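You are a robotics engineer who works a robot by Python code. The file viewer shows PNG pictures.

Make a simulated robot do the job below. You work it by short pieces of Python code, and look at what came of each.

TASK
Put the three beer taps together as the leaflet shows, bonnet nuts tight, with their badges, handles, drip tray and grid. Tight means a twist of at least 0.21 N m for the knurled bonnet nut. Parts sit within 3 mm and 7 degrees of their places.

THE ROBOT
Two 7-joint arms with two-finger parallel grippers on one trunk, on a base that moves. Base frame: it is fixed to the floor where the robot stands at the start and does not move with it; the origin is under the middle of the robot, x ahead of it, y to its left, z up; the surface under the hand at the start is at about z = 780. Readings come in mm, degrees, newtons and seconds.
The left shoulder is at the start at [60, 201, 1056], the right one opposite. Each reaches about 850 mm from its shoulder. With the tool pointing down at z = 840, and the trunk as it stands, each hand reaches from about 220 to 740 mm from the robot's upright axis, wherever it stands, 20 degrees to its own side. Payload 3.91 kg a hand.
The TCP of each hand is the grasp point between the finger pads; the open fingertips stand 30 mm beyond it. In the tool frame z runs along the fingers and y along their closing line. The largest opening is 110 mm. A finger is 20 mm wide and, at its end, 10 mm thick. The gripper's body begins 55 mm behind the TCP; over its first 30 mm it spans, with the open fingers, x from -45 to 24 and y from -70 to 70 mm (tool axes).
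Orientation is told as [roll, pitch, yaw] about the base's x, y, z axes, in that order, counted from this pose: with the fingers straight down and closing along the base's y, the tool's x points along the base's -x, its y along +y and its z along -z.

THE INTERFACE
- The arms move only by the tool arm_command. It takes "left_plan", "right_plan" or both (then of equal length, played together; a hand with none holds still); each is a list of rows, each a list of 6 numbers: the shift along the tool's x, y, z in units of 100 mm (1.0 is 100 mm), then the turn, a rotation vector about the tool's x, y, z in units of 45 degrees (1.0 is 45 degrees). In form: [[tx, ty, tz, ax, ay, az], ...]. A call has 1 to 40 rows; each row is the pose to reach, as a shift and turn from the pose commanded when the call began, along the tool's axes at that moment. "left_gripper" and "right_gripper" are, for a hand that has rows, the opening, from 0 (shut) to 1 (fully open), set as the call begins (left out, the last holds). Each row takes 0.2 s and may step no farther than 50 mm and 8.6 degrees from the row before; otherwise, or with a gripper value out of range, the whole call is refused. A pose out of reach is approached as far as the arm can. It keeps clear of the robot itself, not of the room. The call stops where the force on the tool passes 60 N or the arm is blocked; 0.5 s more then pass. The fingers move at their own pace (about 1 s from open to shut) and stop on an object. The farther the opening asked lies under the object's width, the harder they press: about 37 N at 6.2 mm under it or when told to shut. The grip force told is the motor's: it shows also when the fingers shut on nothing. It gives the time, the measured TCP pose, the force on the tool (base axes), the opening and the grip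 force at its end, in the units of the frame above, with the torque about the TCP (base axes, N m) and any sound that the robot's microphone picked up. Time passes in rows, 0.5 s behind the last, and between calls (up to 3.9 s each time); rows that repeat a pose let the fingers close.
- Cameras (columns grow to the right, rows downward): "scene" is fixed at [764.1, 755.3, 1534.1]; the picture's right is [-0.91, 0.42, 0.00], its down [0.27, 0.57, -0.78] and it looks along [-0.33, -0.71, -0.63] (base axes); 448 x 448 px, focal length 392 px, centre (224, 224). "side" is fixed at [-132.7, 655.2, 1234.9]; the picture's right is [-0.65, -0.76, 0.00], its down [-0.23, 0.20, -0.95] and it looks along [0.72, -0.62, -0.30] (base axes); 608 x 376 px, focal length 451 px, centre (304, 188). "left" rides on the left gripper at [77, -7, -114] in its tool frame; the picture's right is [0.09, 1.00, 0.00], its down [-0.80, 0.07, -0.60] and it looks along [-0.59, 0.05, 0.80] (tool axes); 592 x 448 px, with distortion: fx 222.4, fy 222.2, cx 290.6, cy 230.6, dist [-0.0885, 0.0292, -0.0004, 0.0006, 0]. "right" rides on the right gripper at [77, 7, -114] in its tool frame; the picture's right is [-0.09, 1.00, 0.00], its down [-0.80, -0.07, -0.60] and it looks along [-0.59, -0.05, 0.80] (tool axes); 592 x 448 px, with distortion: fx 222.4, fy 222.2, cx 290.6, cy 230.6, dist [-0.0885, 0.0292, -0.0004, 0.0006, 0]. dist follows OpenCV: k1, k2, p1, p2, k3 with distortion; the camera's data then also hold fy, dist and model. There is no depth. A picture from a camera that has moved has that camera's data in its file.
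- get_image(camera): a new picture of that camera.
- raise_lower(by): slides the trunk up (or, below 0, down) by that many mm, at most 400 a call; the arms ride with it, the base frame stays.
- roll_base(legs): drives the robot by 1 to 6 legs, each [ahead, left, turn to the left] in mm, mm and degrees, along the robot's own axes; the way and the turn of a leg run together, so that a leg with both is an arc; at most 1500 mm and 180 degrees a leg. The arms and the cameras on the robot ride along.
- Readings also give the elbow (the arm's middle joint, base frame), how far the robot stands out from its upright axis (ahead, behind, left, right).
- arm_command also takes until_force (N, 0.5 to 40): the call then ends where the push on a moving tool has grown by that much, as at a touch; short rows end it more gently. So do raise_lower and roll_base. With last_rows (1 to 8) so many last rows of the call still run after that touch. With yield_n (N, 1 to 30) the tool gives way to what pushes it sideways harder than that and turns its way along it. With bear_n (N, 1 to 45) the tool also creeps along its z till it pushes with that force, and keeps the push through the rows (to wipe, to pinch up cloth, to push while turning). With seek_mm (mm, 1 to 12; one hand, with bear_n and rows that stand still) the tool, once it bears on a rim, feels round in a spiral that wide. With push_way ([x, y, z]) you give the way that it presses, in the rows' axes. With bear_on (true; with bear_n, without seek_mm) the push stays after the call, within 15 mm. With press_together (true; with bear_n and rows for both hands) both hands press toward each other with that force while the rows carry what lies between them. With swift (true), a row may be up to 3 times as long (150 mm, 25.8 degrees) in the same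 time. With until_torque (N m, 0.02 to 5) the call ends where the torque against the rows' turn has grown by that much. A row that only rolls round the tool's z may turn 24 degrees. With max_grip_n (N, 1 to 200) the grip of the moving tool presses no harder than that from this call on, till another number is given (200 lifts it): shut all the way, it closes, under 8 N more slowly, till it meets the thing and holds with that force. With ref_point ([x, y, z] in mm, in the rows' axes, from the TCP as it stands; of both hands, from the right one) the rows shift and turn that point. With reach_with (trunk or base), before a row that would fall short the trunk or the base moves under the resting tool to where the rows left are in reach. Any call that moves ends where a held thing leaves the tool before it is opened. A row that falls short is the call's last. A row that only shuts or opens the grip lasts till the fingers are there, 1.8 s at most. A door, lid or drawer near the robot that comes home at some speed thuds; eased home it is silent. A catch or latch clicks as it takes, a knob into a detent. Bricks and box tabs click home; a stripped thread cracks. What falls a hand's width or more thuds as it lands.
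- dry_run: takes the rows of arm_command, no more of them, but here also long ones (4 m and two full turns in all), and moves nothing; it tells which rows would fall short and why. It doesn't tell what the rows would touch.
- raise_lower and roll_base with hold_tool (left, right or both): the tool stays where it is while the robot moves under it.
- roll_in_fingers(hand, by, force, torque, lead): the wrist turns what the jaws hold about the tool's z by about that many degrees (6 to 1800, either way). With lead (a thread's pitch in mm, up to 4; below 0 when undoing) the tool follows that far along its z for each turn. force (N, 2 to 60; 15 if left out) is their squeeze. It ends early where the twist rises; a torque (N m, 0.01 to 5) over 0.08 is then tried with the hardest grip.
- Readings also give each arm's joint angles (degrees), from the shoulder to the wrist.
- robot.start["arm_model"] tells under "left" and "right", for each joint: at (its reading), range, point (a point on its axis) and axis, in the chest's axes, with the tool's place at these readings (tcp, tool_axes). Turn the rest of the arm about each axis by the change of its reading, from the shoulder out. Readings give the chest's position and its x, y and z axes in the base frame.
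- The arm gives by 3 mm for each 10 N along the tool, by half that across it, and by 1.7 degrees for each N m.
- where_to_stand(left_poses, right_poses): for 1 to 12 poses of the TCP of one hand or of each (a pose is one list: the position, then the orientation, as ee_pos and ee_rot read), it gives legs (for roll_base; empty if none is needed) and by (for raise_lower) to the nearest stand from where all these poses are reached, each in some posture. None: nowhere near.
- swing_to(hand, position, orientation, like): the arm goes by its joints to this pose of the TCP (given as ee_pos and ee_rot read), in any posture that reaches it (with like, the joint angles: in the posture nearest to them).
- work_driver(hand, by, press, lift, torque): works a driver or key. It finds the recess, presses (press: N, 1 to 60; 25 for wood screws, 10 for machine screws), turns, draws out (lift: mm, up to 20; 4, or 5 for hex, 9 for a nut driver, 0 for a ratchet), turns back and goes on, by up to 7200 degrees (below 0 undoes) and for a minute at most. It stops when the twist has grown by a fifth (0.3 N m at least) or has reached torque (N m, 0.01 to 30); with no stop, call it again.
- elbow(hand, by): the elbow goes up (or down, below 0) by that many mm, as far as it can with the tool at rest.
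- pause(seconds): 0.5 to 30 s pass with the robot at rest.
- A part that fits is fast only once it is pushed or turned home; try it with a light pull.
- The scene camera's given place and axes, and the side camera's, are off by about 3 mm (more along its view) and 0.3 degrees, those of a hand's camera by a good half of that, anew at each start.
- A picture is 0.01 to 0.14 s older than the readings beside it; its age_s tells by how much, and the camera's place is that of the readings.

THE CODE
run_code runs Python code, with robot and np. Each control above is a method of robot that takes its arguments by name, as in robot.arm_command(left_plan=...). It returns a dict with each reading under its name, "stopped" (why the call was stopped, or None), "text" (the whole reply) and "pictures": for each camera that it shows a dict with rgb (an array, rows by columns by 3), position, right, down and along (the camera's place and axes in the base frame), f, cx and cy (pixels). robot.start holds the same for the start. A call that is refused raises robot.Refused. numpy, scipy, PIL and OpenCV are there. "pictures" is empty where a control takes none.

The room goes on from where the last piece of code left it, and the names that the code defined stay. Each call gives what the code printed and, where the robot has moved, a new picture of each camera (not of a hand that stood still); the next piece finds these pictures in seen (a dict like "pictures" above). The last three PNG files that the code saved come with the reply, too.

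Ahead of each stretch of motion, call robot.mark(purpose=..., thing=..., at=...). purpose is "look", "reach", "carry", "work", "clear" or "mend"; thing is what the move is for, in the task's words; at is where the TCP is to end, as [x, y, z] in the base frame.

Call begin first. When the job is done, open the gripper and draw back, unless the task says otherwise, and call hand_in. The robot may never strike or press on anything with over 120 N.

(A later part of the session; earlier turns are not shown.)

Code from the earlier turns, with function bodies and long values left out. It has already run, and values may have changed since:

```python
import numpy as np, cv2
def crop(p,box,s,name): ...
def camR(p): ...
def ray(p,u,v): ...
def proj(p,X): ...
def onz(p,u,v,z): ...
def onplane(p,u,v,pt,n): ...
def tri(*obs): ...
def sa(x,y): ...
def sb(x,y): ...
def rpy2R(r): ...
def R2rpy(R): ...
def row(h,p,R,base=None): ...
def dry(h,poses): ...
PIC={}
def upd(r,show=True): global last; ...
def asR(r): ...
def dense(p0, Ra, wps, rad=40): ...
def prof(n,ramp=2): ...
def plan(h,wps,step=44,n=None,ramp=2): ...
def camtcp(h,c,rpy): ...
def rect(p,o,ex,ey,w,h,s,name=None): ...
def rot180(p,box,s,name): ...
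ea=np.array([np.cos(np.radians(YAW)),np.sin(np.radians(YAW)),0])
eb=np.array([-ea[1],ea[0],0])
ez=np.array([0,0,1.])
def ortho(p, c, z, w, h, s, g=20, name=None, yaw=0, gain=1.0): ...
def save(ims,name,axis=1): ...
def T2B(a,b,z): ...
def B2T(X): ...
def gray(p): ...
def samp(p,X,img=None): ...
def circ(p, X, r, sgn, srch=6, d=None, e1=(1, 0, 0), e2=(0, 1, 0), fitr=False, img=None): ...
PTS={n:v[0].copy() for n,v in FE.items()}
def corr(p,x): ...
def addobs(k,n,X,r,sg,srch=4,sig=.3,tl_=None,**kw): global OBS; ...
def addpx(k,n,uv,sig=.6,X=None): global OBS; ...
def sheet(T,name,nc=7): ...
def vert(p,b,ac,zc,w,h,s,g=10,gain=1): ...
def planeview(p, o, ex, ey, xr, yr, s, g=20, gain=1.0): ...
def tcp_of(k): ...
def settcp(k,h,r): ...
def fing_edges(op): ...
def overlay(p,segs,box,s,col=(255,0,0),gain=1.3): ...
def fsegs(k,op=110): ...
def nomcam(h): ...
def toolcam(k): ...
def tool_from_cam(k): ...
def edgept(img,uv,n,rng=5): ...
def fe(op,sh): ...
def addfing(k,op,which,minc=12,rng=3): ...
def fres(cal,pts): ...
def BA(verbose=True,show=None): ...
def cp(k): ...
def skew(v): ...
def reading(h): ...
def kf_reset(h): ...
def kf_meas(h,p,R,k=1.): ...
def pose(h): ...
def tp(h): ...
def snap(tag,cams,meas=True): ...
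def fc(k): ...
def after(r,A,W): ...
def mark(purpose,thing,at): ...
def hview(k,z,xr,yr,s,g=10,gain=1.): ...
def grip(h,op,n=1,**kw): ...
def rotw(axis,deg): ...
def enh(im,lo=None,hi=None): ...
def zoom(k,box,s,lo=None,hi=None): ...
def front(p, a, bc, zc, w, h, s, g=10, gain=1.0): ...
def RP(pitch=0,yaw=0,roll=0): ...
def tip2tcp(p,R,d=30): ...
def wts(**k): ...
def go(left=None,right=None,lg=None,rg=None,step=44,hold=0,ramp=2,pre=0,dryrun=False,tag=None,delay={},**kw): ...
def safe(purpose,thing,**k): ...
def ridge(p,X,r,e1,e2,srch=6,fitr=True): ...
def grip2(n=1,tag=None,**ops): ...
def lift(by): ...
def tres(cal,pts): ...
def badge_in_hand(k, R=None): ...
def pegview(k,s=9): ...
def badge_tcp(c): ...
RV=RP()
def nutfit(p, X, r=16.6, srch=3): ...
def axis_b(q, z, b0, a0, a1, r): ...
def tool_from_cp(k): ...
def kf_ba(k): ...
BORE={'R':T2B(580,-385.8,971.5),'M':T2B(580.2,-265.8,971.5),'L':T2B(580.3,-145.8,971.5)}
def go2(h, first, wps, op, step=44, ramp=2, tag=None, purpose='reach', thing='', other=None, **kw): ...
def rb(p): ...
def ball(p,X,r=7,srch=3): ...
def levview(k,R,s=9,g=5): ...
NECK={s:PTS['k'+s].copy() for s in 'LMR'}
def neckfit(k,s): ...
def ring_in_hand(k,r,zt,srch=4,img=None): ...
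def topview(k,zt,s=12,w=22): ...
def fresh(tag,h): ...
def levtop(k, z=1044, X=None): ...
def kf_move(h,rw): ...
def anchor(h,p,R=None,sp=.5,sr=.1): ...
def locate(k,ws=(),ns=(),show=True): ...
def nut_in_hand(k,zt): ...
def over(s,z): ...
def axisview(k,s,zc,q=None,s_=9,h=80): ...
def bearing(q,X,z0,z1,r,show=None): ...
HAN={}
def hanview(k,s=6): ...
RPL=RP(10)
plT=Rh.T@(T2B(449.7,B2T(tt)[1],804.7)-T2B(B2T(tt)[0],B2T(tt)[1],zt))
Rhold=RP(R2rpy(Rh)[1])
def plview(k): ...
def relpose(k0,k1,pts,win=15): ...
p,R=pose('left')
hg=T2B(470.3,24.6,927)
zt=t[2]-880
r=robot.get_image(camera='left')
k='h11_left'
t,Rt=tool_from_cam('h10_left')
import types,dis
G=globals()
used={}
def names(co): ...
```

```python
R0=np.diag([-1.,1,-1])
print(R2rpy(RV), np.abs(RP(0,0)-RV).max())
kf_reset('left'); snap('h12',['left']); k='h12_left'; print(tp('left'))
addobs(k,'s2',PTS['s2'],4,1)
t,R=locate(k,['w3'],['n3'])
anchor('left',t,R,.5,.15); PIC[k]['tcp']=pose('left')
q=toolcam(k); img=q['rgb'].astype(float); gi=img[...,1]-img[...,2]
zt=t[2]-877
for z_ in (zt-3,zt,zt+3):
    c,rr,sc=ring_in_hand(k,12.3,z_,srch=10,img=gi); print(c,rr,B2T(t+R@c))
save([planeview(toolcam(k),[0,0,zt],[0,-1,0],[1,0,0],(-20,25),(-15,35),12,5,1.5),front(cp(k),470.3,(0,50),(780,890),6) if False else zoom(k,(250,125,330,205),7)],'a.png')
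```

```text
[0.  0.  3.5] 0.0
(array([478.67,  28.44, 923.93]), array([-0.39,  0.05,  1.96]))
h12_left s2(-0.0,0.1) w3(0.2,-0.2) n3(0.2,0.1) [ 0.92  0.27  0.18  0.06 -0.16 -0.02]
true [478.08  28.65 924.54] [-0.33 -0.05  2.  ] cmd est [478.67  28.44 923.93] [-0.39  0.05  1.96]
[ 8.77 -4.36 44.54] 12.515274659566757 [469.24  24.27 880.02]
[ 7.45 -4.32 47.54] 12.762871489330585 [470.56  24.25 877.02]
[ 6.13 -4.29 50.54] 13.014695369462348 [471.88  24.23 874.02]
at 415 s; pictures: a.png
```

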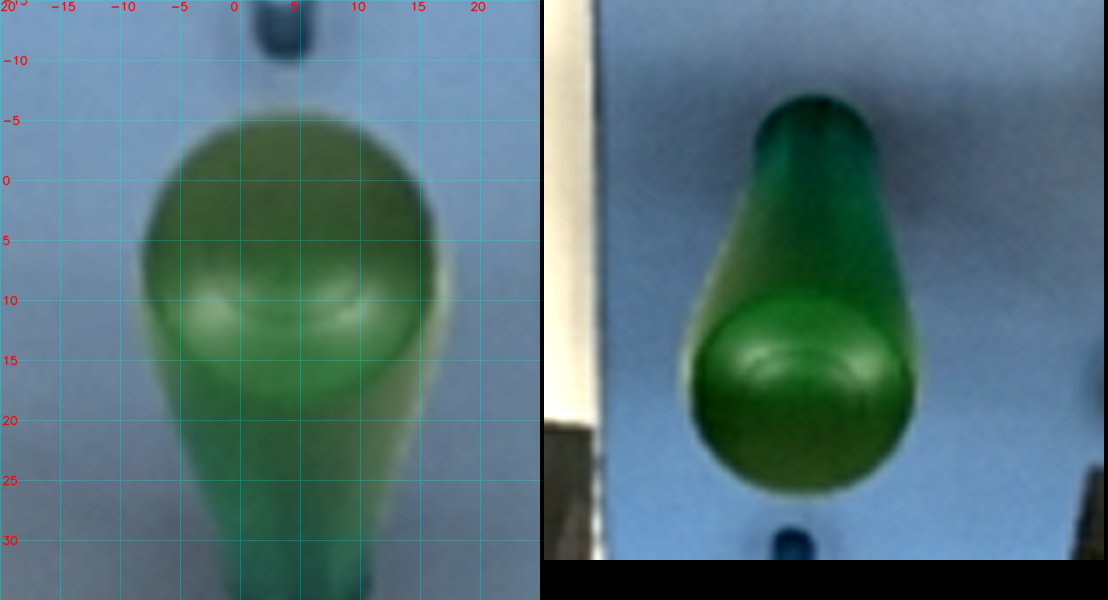

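```python
g=T2B(470.3,24.4,867)
r=safe('reach','green handle',left=[(g+ez*30,RV),(g,RV)],lg=40,step=18,ramp=3,tag='h13')
k='h13_left'
t,R=locate(k,['w3'],['n3'])
q=toolcam(k); img=q['rgb'].astype(float); gi=img[...,1]-img[...,2]
c,rr,sc=ring_in_hand(k,12.6,t[2]-877,srch=5,img=gi); print(c,rr,B2T(t+R@c))
save([hanview(k,4),hanview('h3_right',4),zoom(k,(235,130,350,280),5)],'a.png')
```

```text
6 rows: every row is in reach
t=416.5 stop=None
  left [468.8, 53.1, 867.6] [0.1, 0.2, 3.2] F [0.1, -0.7, 0.4] T [-0.01, 0.02, 0.0] open 39.8 0.0 q [-28.4, 51.2, -21.6, 124.8, -14.0, 11.4, 30.6]
  | left joints allow a turn about the tool's z of: [260.0, -220.0]
   innov [ 0.87  0.03  0.6   0.09  0.21 -0.3 ]
   est left [470.35  24.44 867.08] [0.04 0.07 3.39]
h13_left w3(0.1,-0.1) n3(-0.1,0.1) [ 0.17 -0.27 -0.02 -0.04 -0.03  0.01]
true [470.16  24.62 868.65] [0.06 0.08 3.16] cmd est [470.37  24.45 867.29] [0.04 0.06 3.32]
[-1.7   0.05 -8.35] 13.0074387055802 [471.88  24.65 877.  ]
at 417 s; pictures: scene, left, side, a.png
```

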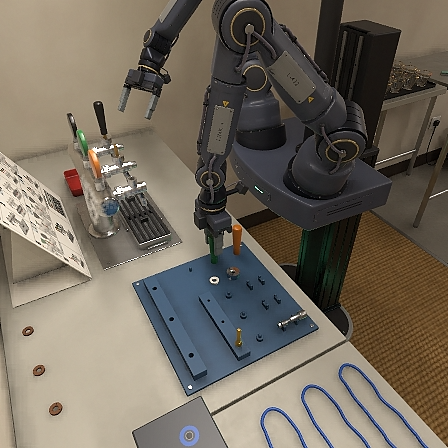

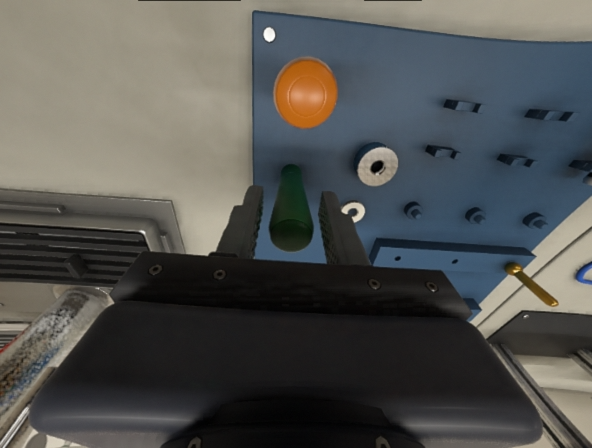

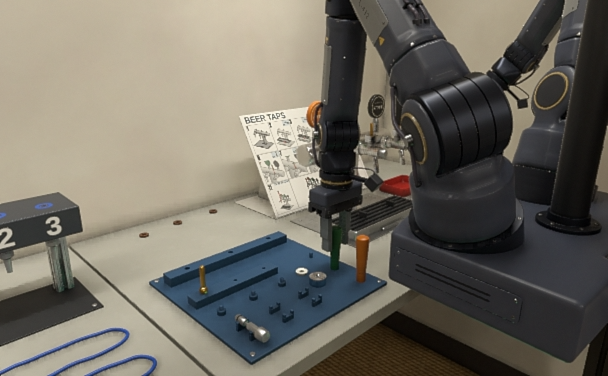

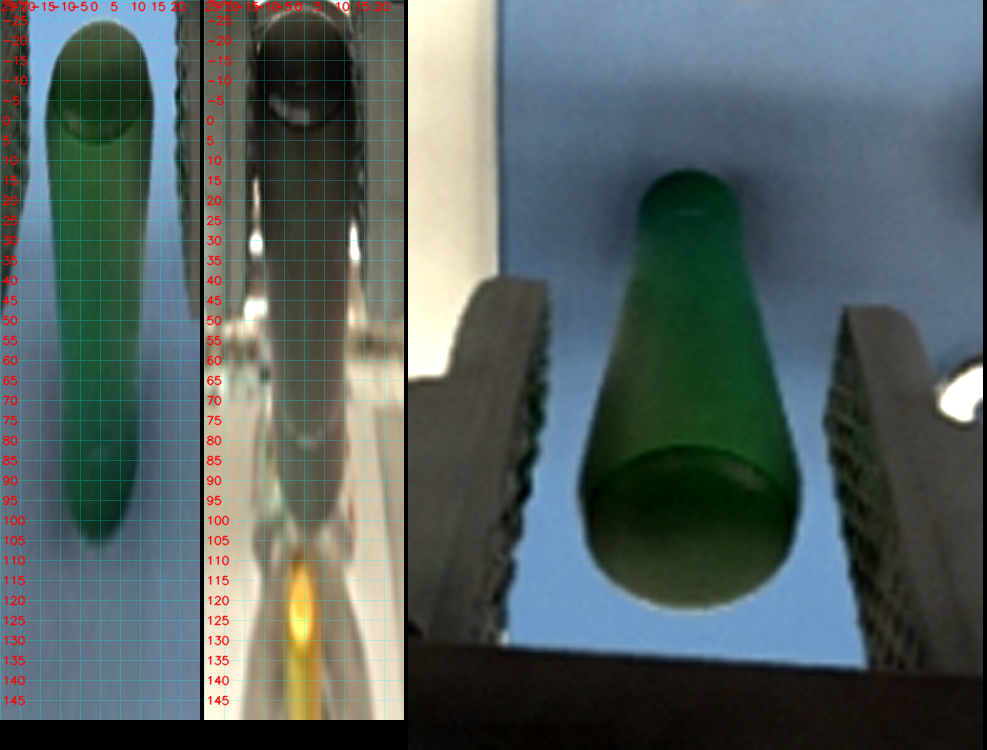

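```python
p,R=pose('left')
mark('reach','green handle',p)
r=grip2(left=0,tag='h14')
k='h14_left'
t,R=locate(k,['w3'],['n3'])
save([hanview('h13_left',5),hanview(k,5),hanview('h3_right',5)],'a.png')
```

```text
t=417.4 stop=None
  left [468.3, 52.6, 867.5] [0.1, 0.3, 3.2] F [-0.1, 0.8, -0.6] T [0.01, 0.0, 0.0] open 24.9 37.0 q [-28.5, 51.3, -21.6, 124.8, -13.9, 11.3, 30.6]
  | left joints allow a turn about the tool's z of: [260.0, -220.0]
h14_left w3(0.1,-0.1) n3(-0.0,0.0) [ 0.11 -0.24 -0.03 -0.04 -0.02  0.01]
true [469.61  24.13 868.55] [0.09 0.11 3.15] cmd est [470.32  24.41 867.44] [0.05 0.06 3.28]
at 417 s; pictures: scene, left, side, a.png
```

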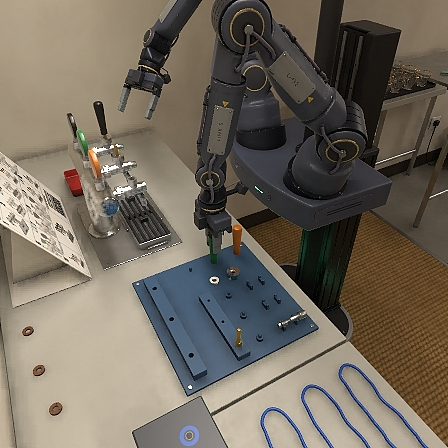

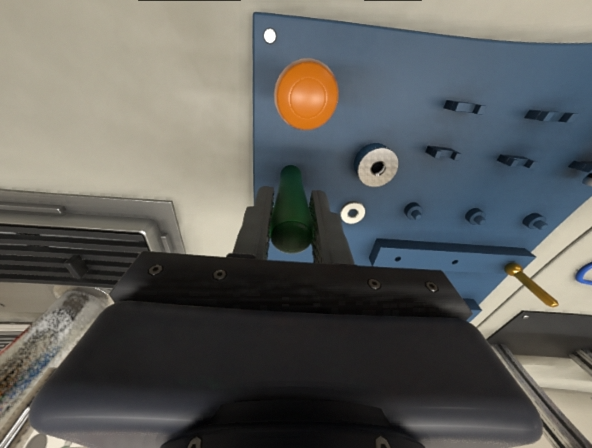

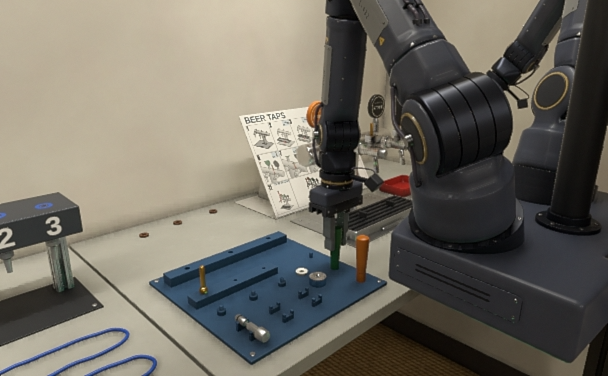

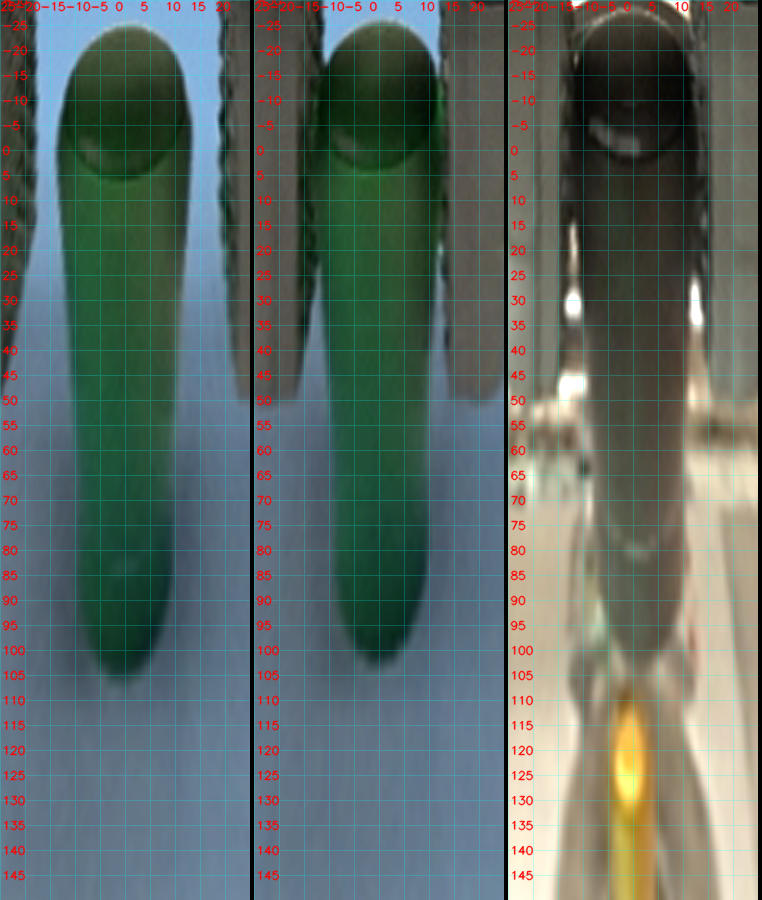

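```python
anchor('left',t,R,.4,.1)
p,R=pose('left')
hov=over('M',1152)-0.7*ea
r=safe('carry','green handle',left=[(p+ez*62,RV),(T2B(500,-40,1065),RV),(T2B(592,-215,1168),RV),(hov+ez*18,RV),(hov,RV)],step=32,ramp=4,tag='h15')
k='h15_left'
t,Rt=PIC[k]['tcp']; zr=t[2]-1043.5; print(zr)
save([hanview('h14_left',4),hanview(k,4),topview(k,zr,w=15,s=16),topview(k,t[2]-1011,w=22,s=12)],'a.png')
```

```text
20 rows: every row is in reach
t=421.9 stop=None
  left [627.1, -229.1, 1150.2] [-0.2, -0.3, 3.7] F [-0.7, 0.3, 0.0] T [0.01, 0.0, 0.0] open 24.9 37.1 q [-47.4, 62.6, -13.6, 41.6, -3.3, 89.2, 43.5]
  | left joints allow a turn about the tool's z of: [230.0, -140.0]
   innov [ 2.07 -1.19 -1.8  -0.18 -0.31  0.2 ]
   est left [ 610.43 -265.76 1151.7 ] [ 0.02 -0.01  3.57]
108.07201335206673
at 422 s; pictures: scene, left, side, a.png
```

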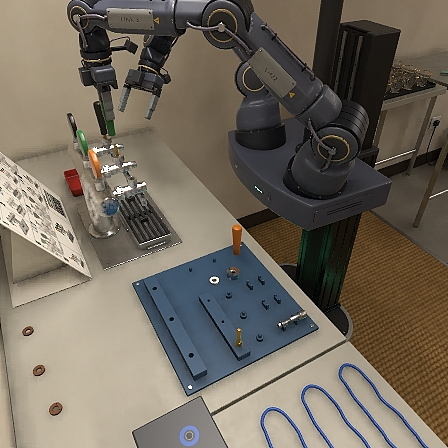

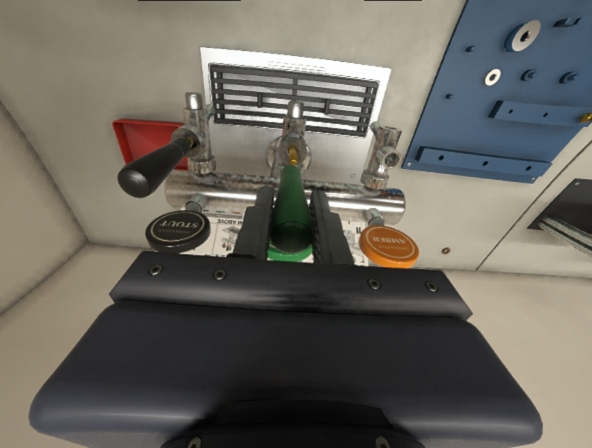

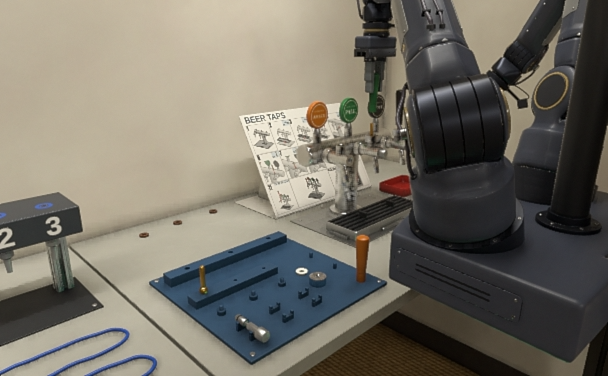

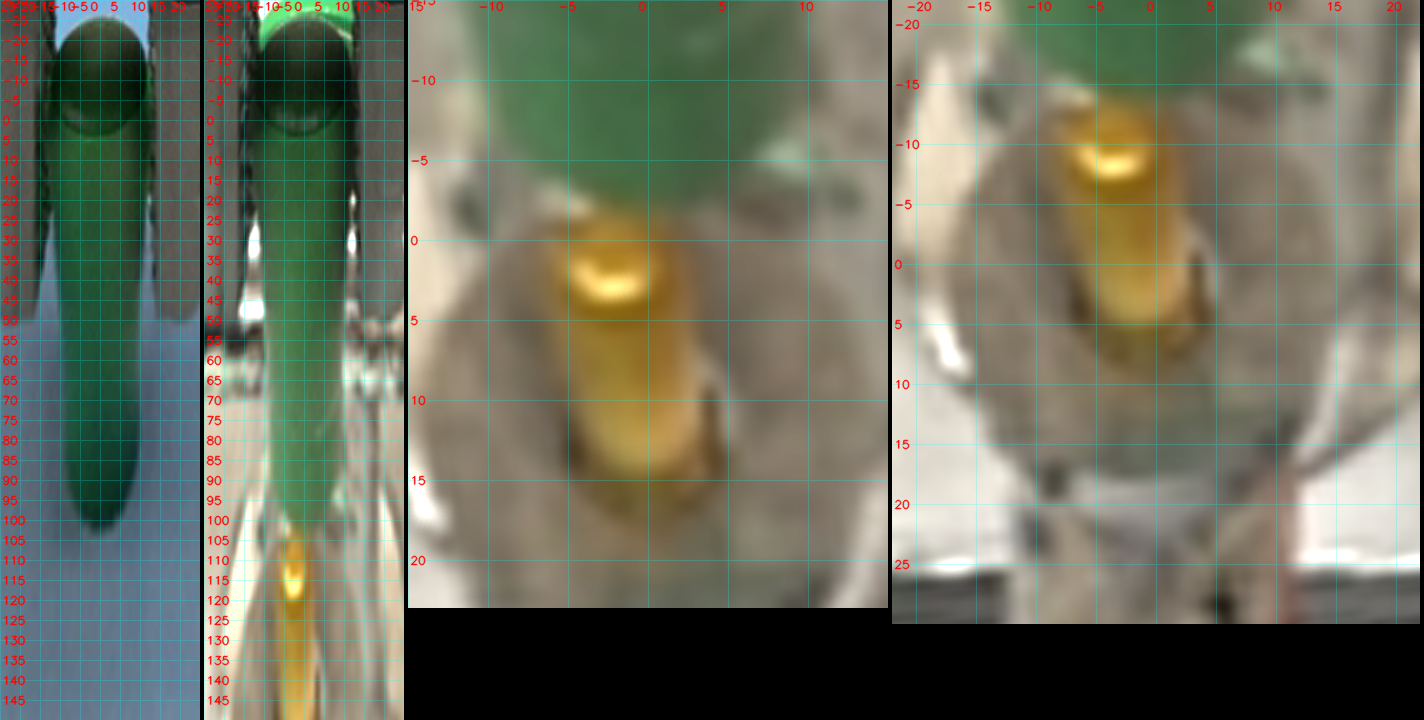

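```python
ims=[]
for k in['h13_left','h14_left','h15_left']:
    q=toolcam(k); img=q['rgb'].astype(float); gi=img[...,1]-(img[...,2]+img[...,0])/2
    ims.append(planeview(q,[0,0,79.5],[0,-1,0],[1,0,0],(-14,14),(-10,18),14,2,1.5))
k='h15_left'
ims.append(planeview(toolcam(k),[0,0,zr],[0,-1,0],[1,0,0],(-14,14),(-10,18),14,2,1.2))
save(ims,'a.png')
print(levtop(k,1043.5,NECK['M']), B2T(neckfit(k,'L')), tp('left'))
ims=[]
for k in['h3_right','h4_right']:
    q=toolcam(k); ims.append(planeview(q,[0,0,80],[0,-1,0],[1,0,0],(-14,14),(-10,18),14,2,1.5)); print(tp('left'),PIC[k]['tcp'][0])
    ims.append(planeview(q,[0,0,PIC[k]['tcp'][0][2]-1043.5],[0,-1,0],[1,0,0],(-14,14),(-10,18),14,2,1.2))
save(ims,'b.png')
```

```text
(np.float64(612.2538452828007), np.float64(-264.43921658605115), np.float64(7.8000000000017735)) [ 609.39 -144.21 1001.58] (array([ 610.55, -265.97, 1151.57]), array([ 0.02, -0.03,  3.57]))
(array([ 610.55, -265.97, 1151.57]), array([ 0.02, -0.03,  3.57])) [ 633.23 -346.63 1159.29]
(array([ 610.55, -265.97, 1151.57]), array([ 0.02, -0.03,  3.57])) [ 631.19 -344.81 1130.69]
at 422 s; pictures: a.png, b.png
```

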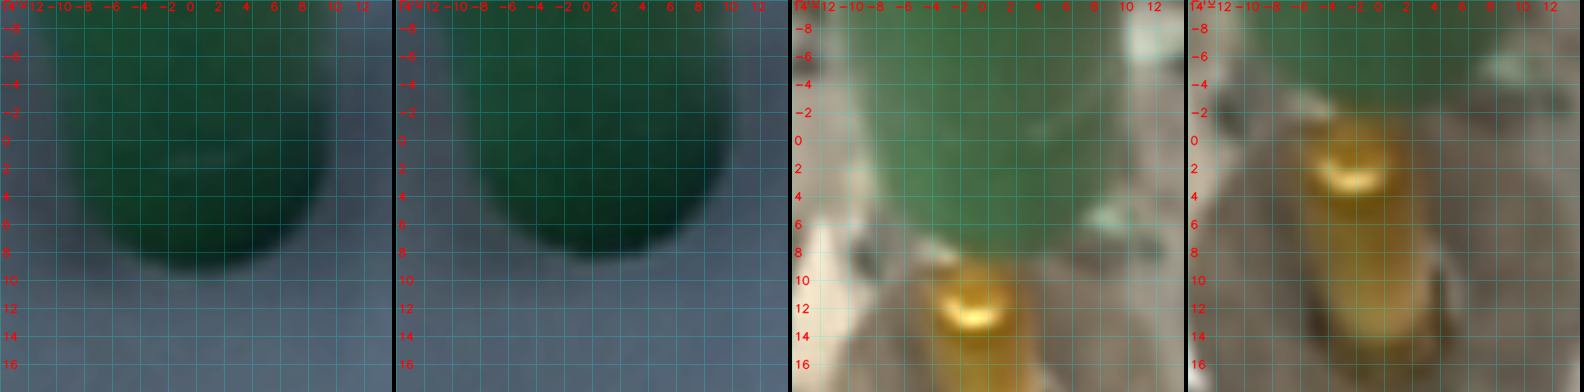

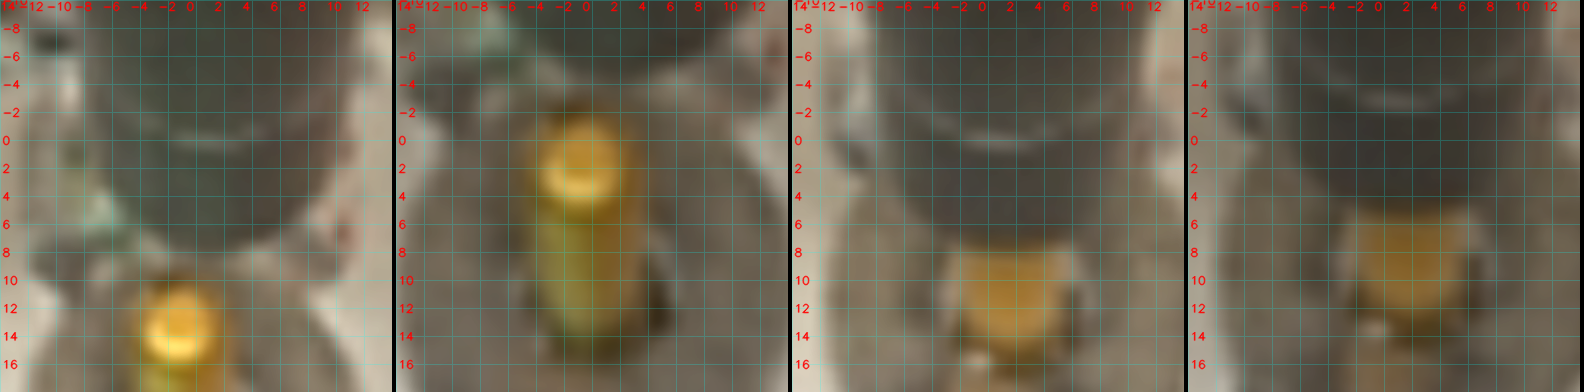

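```python
p,R=pose('left')
g=p+R@np.array([1.2,2.7,22])
mark('carry','green handle',g)
r=go(left=[(g,RV)],step=9,ramp=2,tag='h16')
k='h16_left'; t,Rt=PIC[k]['tcp']; zr=t[2]-1043.5
q=toolcam(k)
save([planeview(q,[0,0,79.5],[0,-1,0],[1,0,0],(-14,14),(-10,22),14,2,1.5),planeview(q,[0,0,zr],[0,-1,0],[1,0,0],(-14,14),(-10,22),14,2,1.2),topview(k,t[2]-1011,w=22,s=10)],'a.png')
print(levtop(k,1040,NECK['M']), B2T(neckfit(k,'L')), tp('left'))
x,rs,fl=relpose('h15_left',k,[(215,68,812),(376,84,812),(213,118,812),(360,130,812),(262,100,812),(330,108,812),(202,48,787),(390,69,787),(492,77,793),(525,36,805),(449,95,795),(444,160,808),(489,165,808),(445,250,780),(113,122,800),(296,103,975),(193,97,975),(393,160,1001),(388,130,975),(178,230,1070),(389,246,1070),(130,180,1110)],win=21)
print(np.round(x,2),np.abs(rs).max(1).round(1))
```

```text
t=423.1 stop=None
  left [626.7, -225.7, 1129.0] [-0.2, -0.3, 3.7] F [0.4, 0.1, -0.7] T [0.02, -0.02, 0.02] open 24.9 36.6 q [-47.3, 62.0, -13.7, 46.5, -3.4, 84.8, 43.6]
  | left joints allow a turn about the tool's z of: [230.0, -140.0]
   innov [ 2.41 -0.12 -0.57 -0.18 -0.31  0.2 ]
   est left [ 609.7  -263.19 1129.57] [-0.01 -0.02  3.55]
(np.float64(608.2538452827998), np.float64(-268.089216586052), np.float64(3.100000000000705)) [ 609.65 -145.24 1001.58] (array([ 609.72, -263.17, 1129.6 ]), array([-0.01, -0.05,  3.57]))
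[ 1.    3.38 21.27 -0.04  0.02 -0.01] [ 0.2  0.2  0.3  0.   0.1  0.1  0.2  0.1  0.2  0.4  0.1  0.2  0.2  0.1  0.1  1.   0.   0.3  0.4 36.2 19.5  1.9]
at 423 s; pictures: scene, left, side, a.png
```

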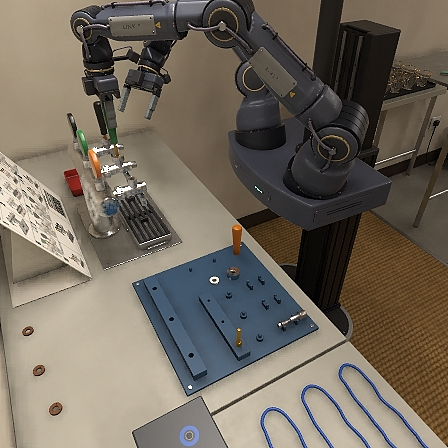

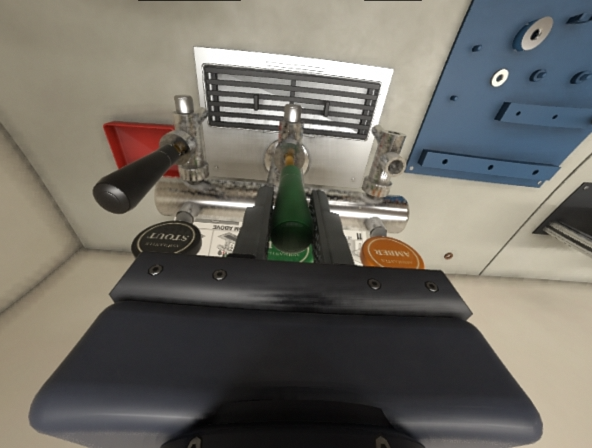

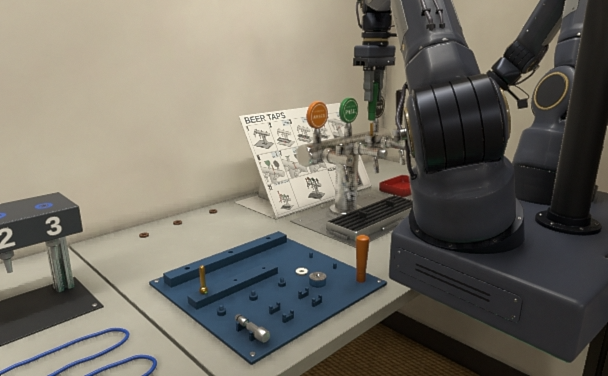

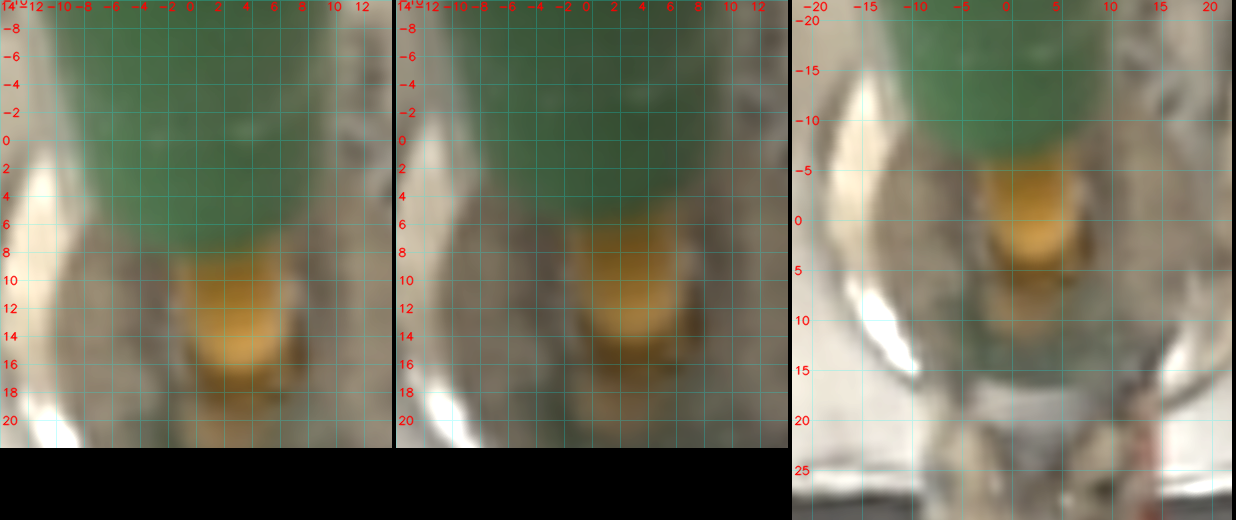

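```python
p,R=pose('left')
g1=p+R@np.array([0.3,-0.6,5]); g2=p+R@np.array([0.7,-1.1,20]); g3=p+R@np.array([0.7,-1.1,38])
mark('carry','green handle',g3)
r=go(left=[(g1,RV),(g2,RV),(g3,RV)],step=4,ramp=2,until_force=9,tag='h17')
snap('h17',['side','scene'])
k='h17_left'
save([hanview('h15_left',4),hanview(k,4),hanview('h5_right',4),zoom('h17_side',(345,40,415,170),5)],'a.png')
```

```text
t=425.7 stop=stopped in row 11 (left hand): the force on the tool changed by as much as was asked; the commanded pose now lies on the row's line, as far along as the tool got
  left [624.3, -225.7, 1101.7] [-0.3, -0.2, 3.8] F [-0.2, 0.7, 0.8] T [-0.02, 0.05, 0.0] open 24.9 36.4 q [-47.0, 62.6, -13.5, 50.1, -3.4, 80.4, 43.7]
  | left joints allow a turn about the tool's z of: [230.0, -140.0] | heard: snap | stopped in row 11 (left hand): the force on the tool changed by as much as was asked; the commanded pose now lies on the row's line, as far along as the tool got
   est left [ 609.36 -263.39 1101.7 ] [-0.3 -0.2  3.8]
at 426 s; pictures: scene, left, side, a.png
```

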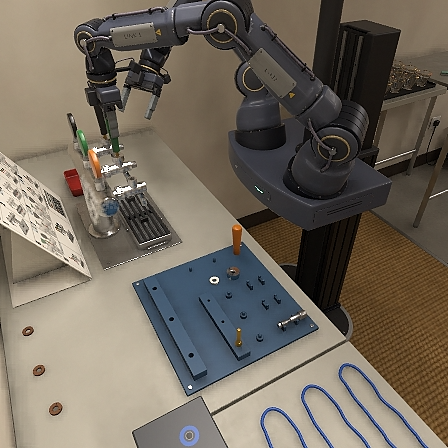

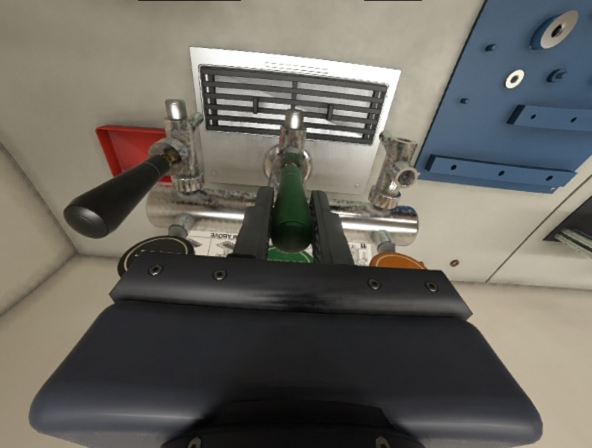

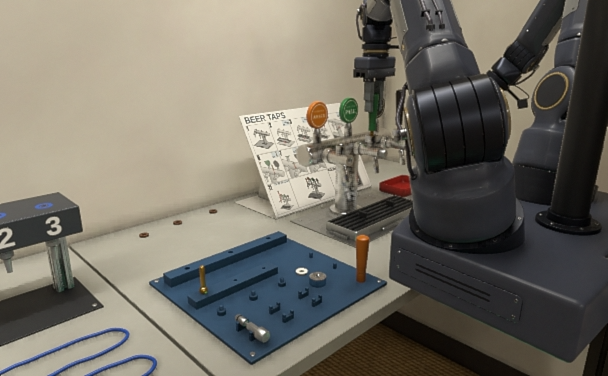

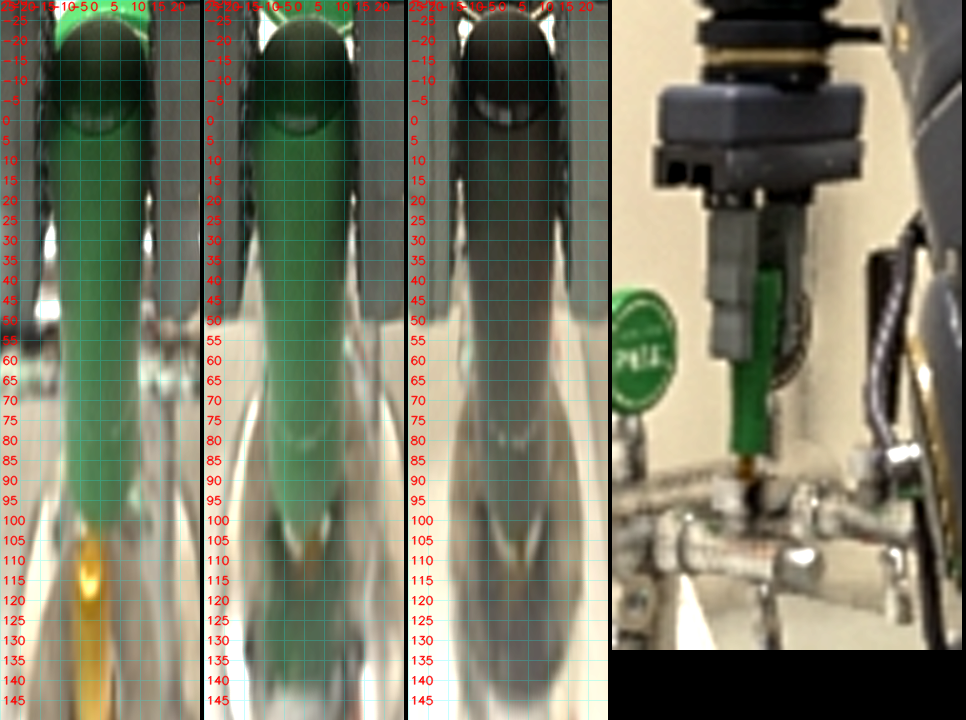

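```python
p,R=pose('left')
print(R2rpy(RPL),R2rpy(Rhold),plT, R2rpy(Rt) )
bP=289.9
gP=T2B(376.8,bP,804.7)-RPL[:,2]*22.5
pre=gP+ez*55
r=go2('left',[(p,R),(p,R),(p-ea*3+ez*.5,R)],[(p-ea*48+ez*8,RV),(T2B(505,-130,1075),RP(2)),(T2B(415,150,975),RP(8)),(pre+ez*32,RPL),(pre,RPL)],52,step=40,ramp=3,tag='p20',thing='plunger of the left tap')
k='p20_left'
tl=[]
addobs(k,'s1',PTS['s1'],4,1,tl_=tl); print(proj(cp(k),np.array([PTS[n] for n in('s1','s2','n3','w3')])))
t,R=locate(k)
print([ (kk,np.round(B2T(PIC[kk]['tcp'][0]),1).tolist(),PIC[kk].get('op')) for kk in PIC if kk.startswith('p') and 'tcp' in PIC[kk]])
save(tl+[ortho(cp(k),(360,465),(265,315),804.7,7) if False else planeview(cp(k),T2B(400,bP,804.7),-eb,-ea,(-25,25),(-60,40),7,5,1.3)],'a.png')
```

```text
[-0.  10.   3.5] [-0.    9.87  3.5 ] [-71.63   0.    10.57] [-0.01 -0.05  3.57]
24 rows every row is in reach
t=432.0 stop=None
  left [364.1, 314.5, 884.0] [0.3, 10.1, 3.5] F [0.5, -0.1, -0.3] T [0.01, 0.02, 0.02] open 51.9 0.1 q [16.5, 31.3, -29.9, 126.8, -17.8, 20.8, -20.4]
  | left joints allow a turn about the tool's z of: [190.0, -270.0]
   innov [ 1.8   1.9   2.14  0.29  0.12 -0.05]
   est left [381.89 291.12 883.58] [ 0.15 10.03  3.44]
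[[314.97 177.21]
 [-12.09 152.66]
 [102.16 238.73]
 [116.07 270.73]]
p20_left s1(-0.1,-0.1) [-0.44 -0.15  0.01 -0.02  0.06  0.02]
true [381.32 291.83 884.79] [ 0.13 10.14  3.46] cmd est [381.71 291.52 884.14] [ 0.19 10.06  3.45]
[('p1_left', [500.1, 399.6, 1059.5], 80.3), ('p1_right', [383.6, 147.7, 886.0], 80.1), ('p2_right', [380.1, 149.6, 827.0], 36.1), ('p3_right', [380.8, 149.6, 826.1], 17.5), ('p4_right', [499.5, -386.2, 992.7], 17.5), ('p5_right', [573.0, -385.8, 993.2], 17.5), ('p6_right', [478.8, -470.8, 1050.3], 100.2), ('p6_left', [377.0, 219.8, 882.8], 60.3), ('p7_left', [381.0, 220.0, 826.8], 36.3), ('p8_left', [380.3, 219.9, 826.8], 17.6), ('p9_left', [500.6, -266.0, 994.4], 17.6), ('p9_right', [478.8, -470.8, 1050.3], 100.2), ('p10_left', [572.7, -265.4, 994.0], 17.6), ('p20_left', [381.7, 291.5, 884.1], 51.9)]
at 432 s; pictures: scene, left, side, a.png
```

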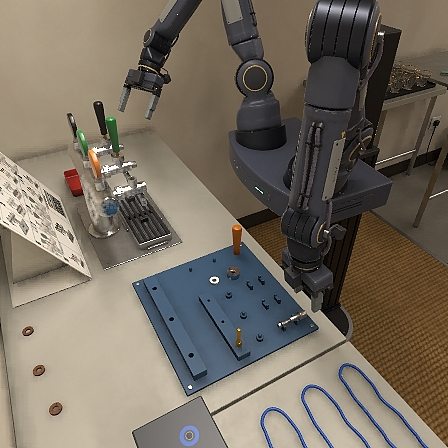

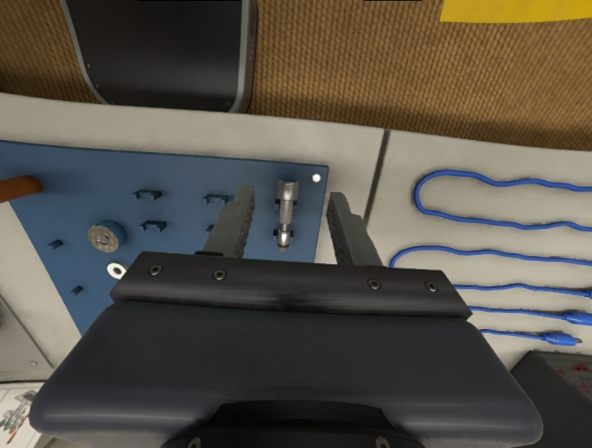

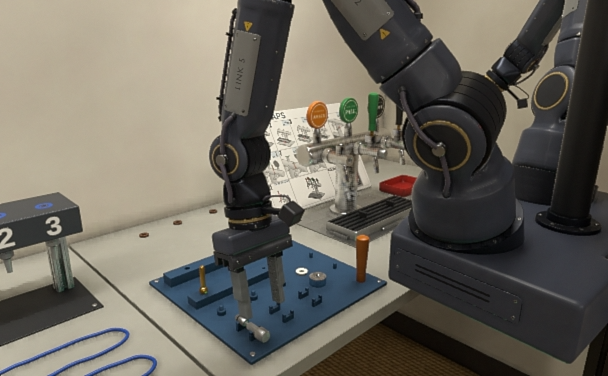

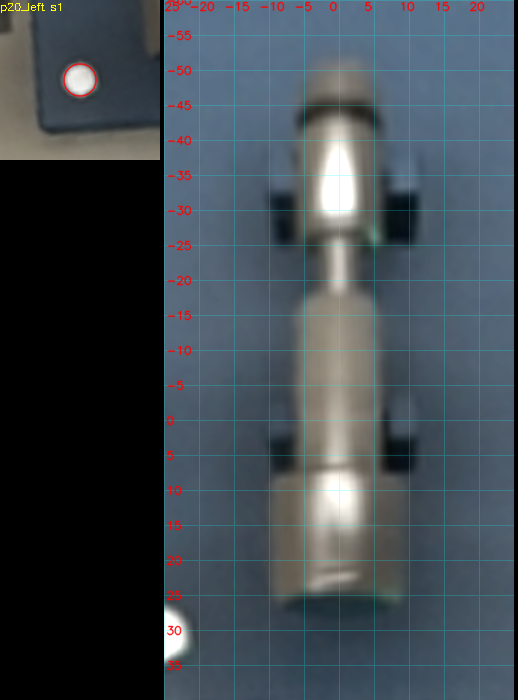

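```python
anchor('left',t,R,.5,.12)
r=safe('reach','plunger of the left tap',left=[(gP+ez*28,RPL),(gP,RPL)],lg=36,step=17,ramp=3,tag='p21')
k='p21_left'
addobs(k,'s1',PTS['s1'],4,1); t,R=locate(k); print('aim',B2T(gP))
save([plview('p7_left'),plview(k)],'a.png')
```

```text
6 rows: every row is in reach
t=433.5 stop=None
  left [363.4, 310.9, 826.2] [0.2, 10.3, 3.5] F [-0.2, -0.6, 0.2] T [0.03, -0.04, 0.04] open 36.1 0.0 q [21.2, 43.3, -27.1, 123.9, -16.5, 11.5, -19.7]
  | left joints allow a turn about the tool's z of: [200.0, -270.0]
   innov [ 1.1  -1.7  -0.66  0.18  0.31 -0.04]
   est left [380.77 289.71 826.77] [ 0.04 10.07  3.5 ]
p21_left s1(-0.0,0.2) [-0.06  0.7   0.1   0.07  0.01 -0.01]
true [381.6  287.91 827.89] [ 0.13 10.24  3.41] cmd est [380.73 289.51 826.87] [ 0.05 10.12  3.48]
aim [380.71 289.9  826.86]
at 434 s; pictures: scene, left, side, a.png
```

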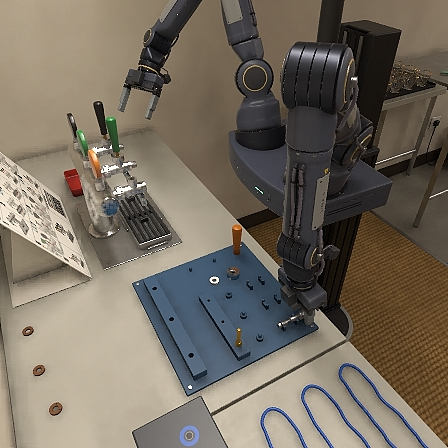

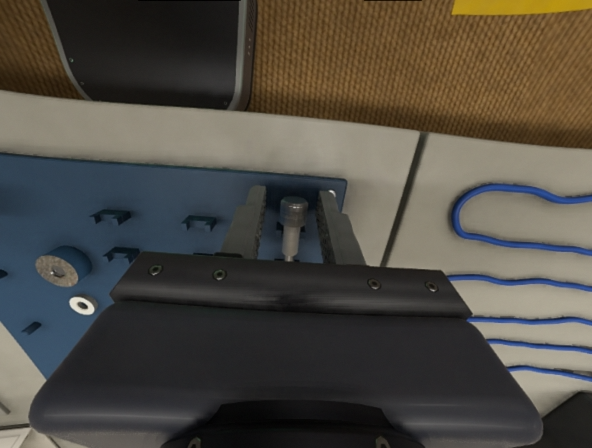

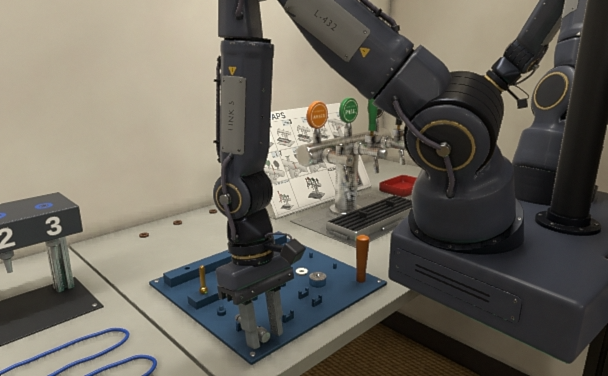

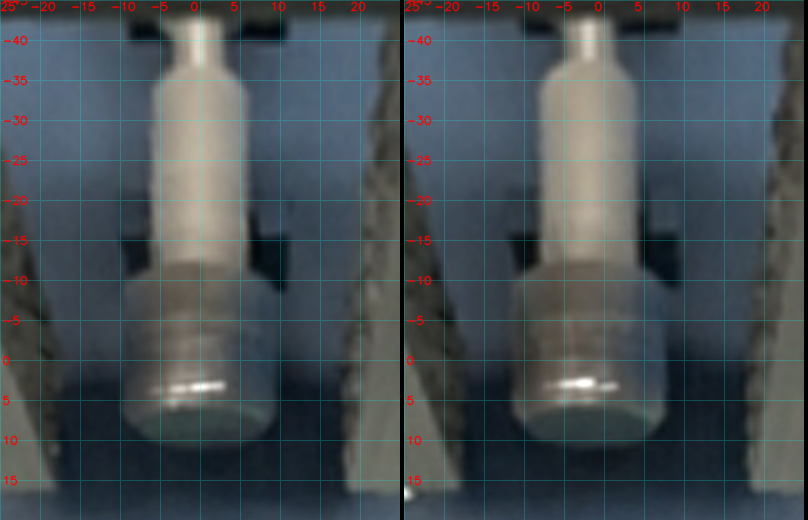

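```python
p,R=pose('left')
g=p+eb*1.7
mark('reach','plunger of the left tap',g)
r=go(left=[(g,RPL)],lg=0,step=16,ramp=1,hold=4,tag='p22')
k='p22_left'
save([plview('p8_left'),plview(k),plview('p9_left'),plview('p10_left')],'a.png')
print(np.round(B2T(BORE['L']),1))
```

```text
t=434.6 stop=None
  left [363.6, 312.9, 826.1] [-0.2, 9.9, 3.3] F [-0.2, -3.1, 0.4] T [-0.06, -0.01, -0.03] open 17.7 36.8 q [22.5, 42.9, -26.4, 123.9, -16.7, 11.4, -20.5]
  | left joints allow a turn about the tool's z of: [200.0, -270.0]
   innov [ 1.35 -1.01 -0.77 -0.19 -0.11 -0.17]
   est left [380.88 291.07 826.79] [-0.04  9.98  3.46]
[ 580.3 -145.8  971.5]
at 435 s; pictures: scene, left, side, a.png
```

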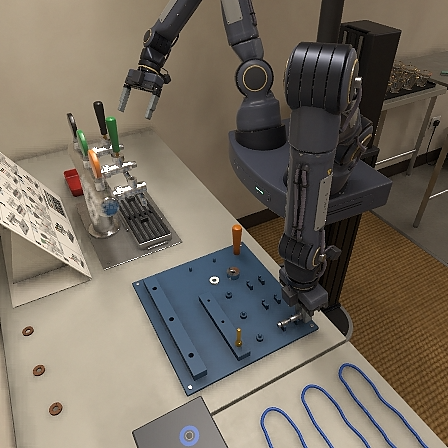

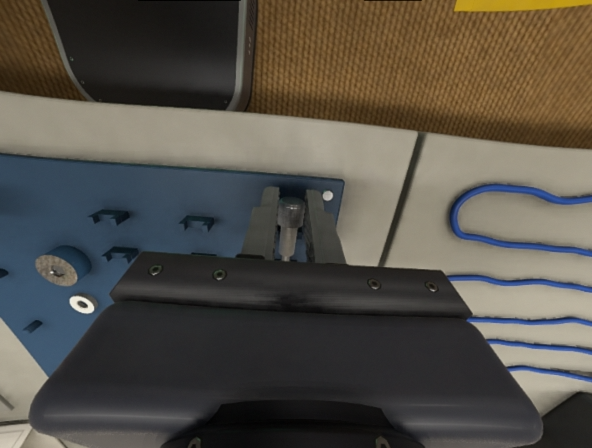

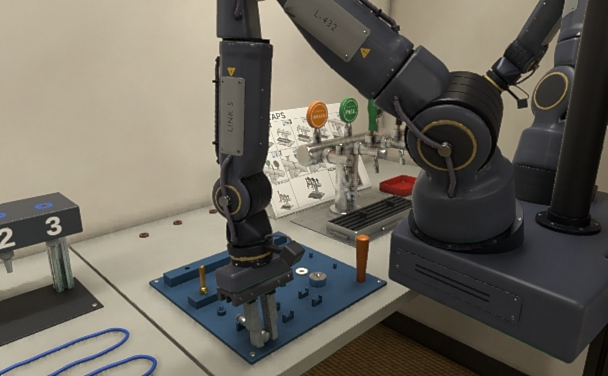

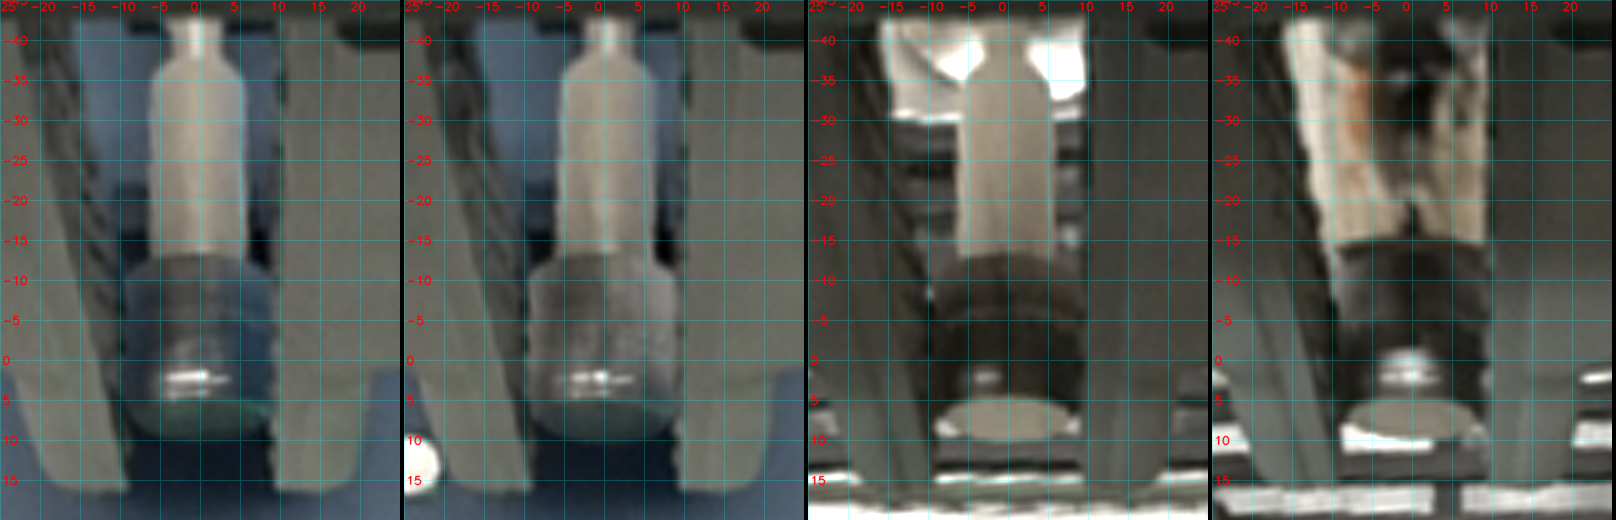

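```python
k='p22_left'
addobs(k,'s1',PTS['s1'],4,1); t,R=locate(k)
anchor('left',t,R,.5,.12)
RH=RP(R2rpy(R)[1]*0+9.95)
tip=T2B(449.7,bP,804.7); plT3=R.T@(tip-t); print(plT3,plT, B2T(RH@plT3))
plT3[1]=0
e0=BORE['L']-RH@plT3
p,R=pose('left')
r=safe('carry','plunger of the left tap',left=[(p+ez*45,RH),(T2B(400,200,945),RH),(T2B(440,-40,992),RH),(e0-ea*45,RH),(e0-ea*10,RH)],step=33,ramp=4,tag='p23')
k='p23_left'
print('aim',B2T(e0-ea*10)); 
save([plview('p22_left'),plview(k),plview('p9_left')],'a.png')
```

```text
p22_left s1(0.0,-0.0) [ 0.03 -0.07 -0.02 -0.01 -0.    0.  ]
true [381.46 290.35 826.29] [-0.16  9.87  3.37] cmd est [380.96 290.99 826.74] [-0.06  9.96  3.45]
[-70.93  -0.27   9.58] [-71.63   0.    10.57] [ 68.21  -0.27 -21.69]
21 rows: every row is in reach
t=439.9 stop=None
  left [510.7, -114.7, 991.8] [0.2, 9.9, 3.4] F [-0.2, 0.1, -1.7] T [-0.01, 0.01, 0.0] open 17.7 37.2 q [-45.9, 49.8, -16.7, 95.4, 2.4, 55.3, 36.2]
  | left joints allow a turn about the tool's z of: [250.0, -180.0]
   innov [ 0.64  0.18 -1.39  0.2  -0.04 -0.13]
   est left [ 502.18 -145.98  992.47] [0.08 9.95 3.51]
aim [ 502.09 -145.8   993.19]
at 440 s; pictures: scene, left, side, a.png
```

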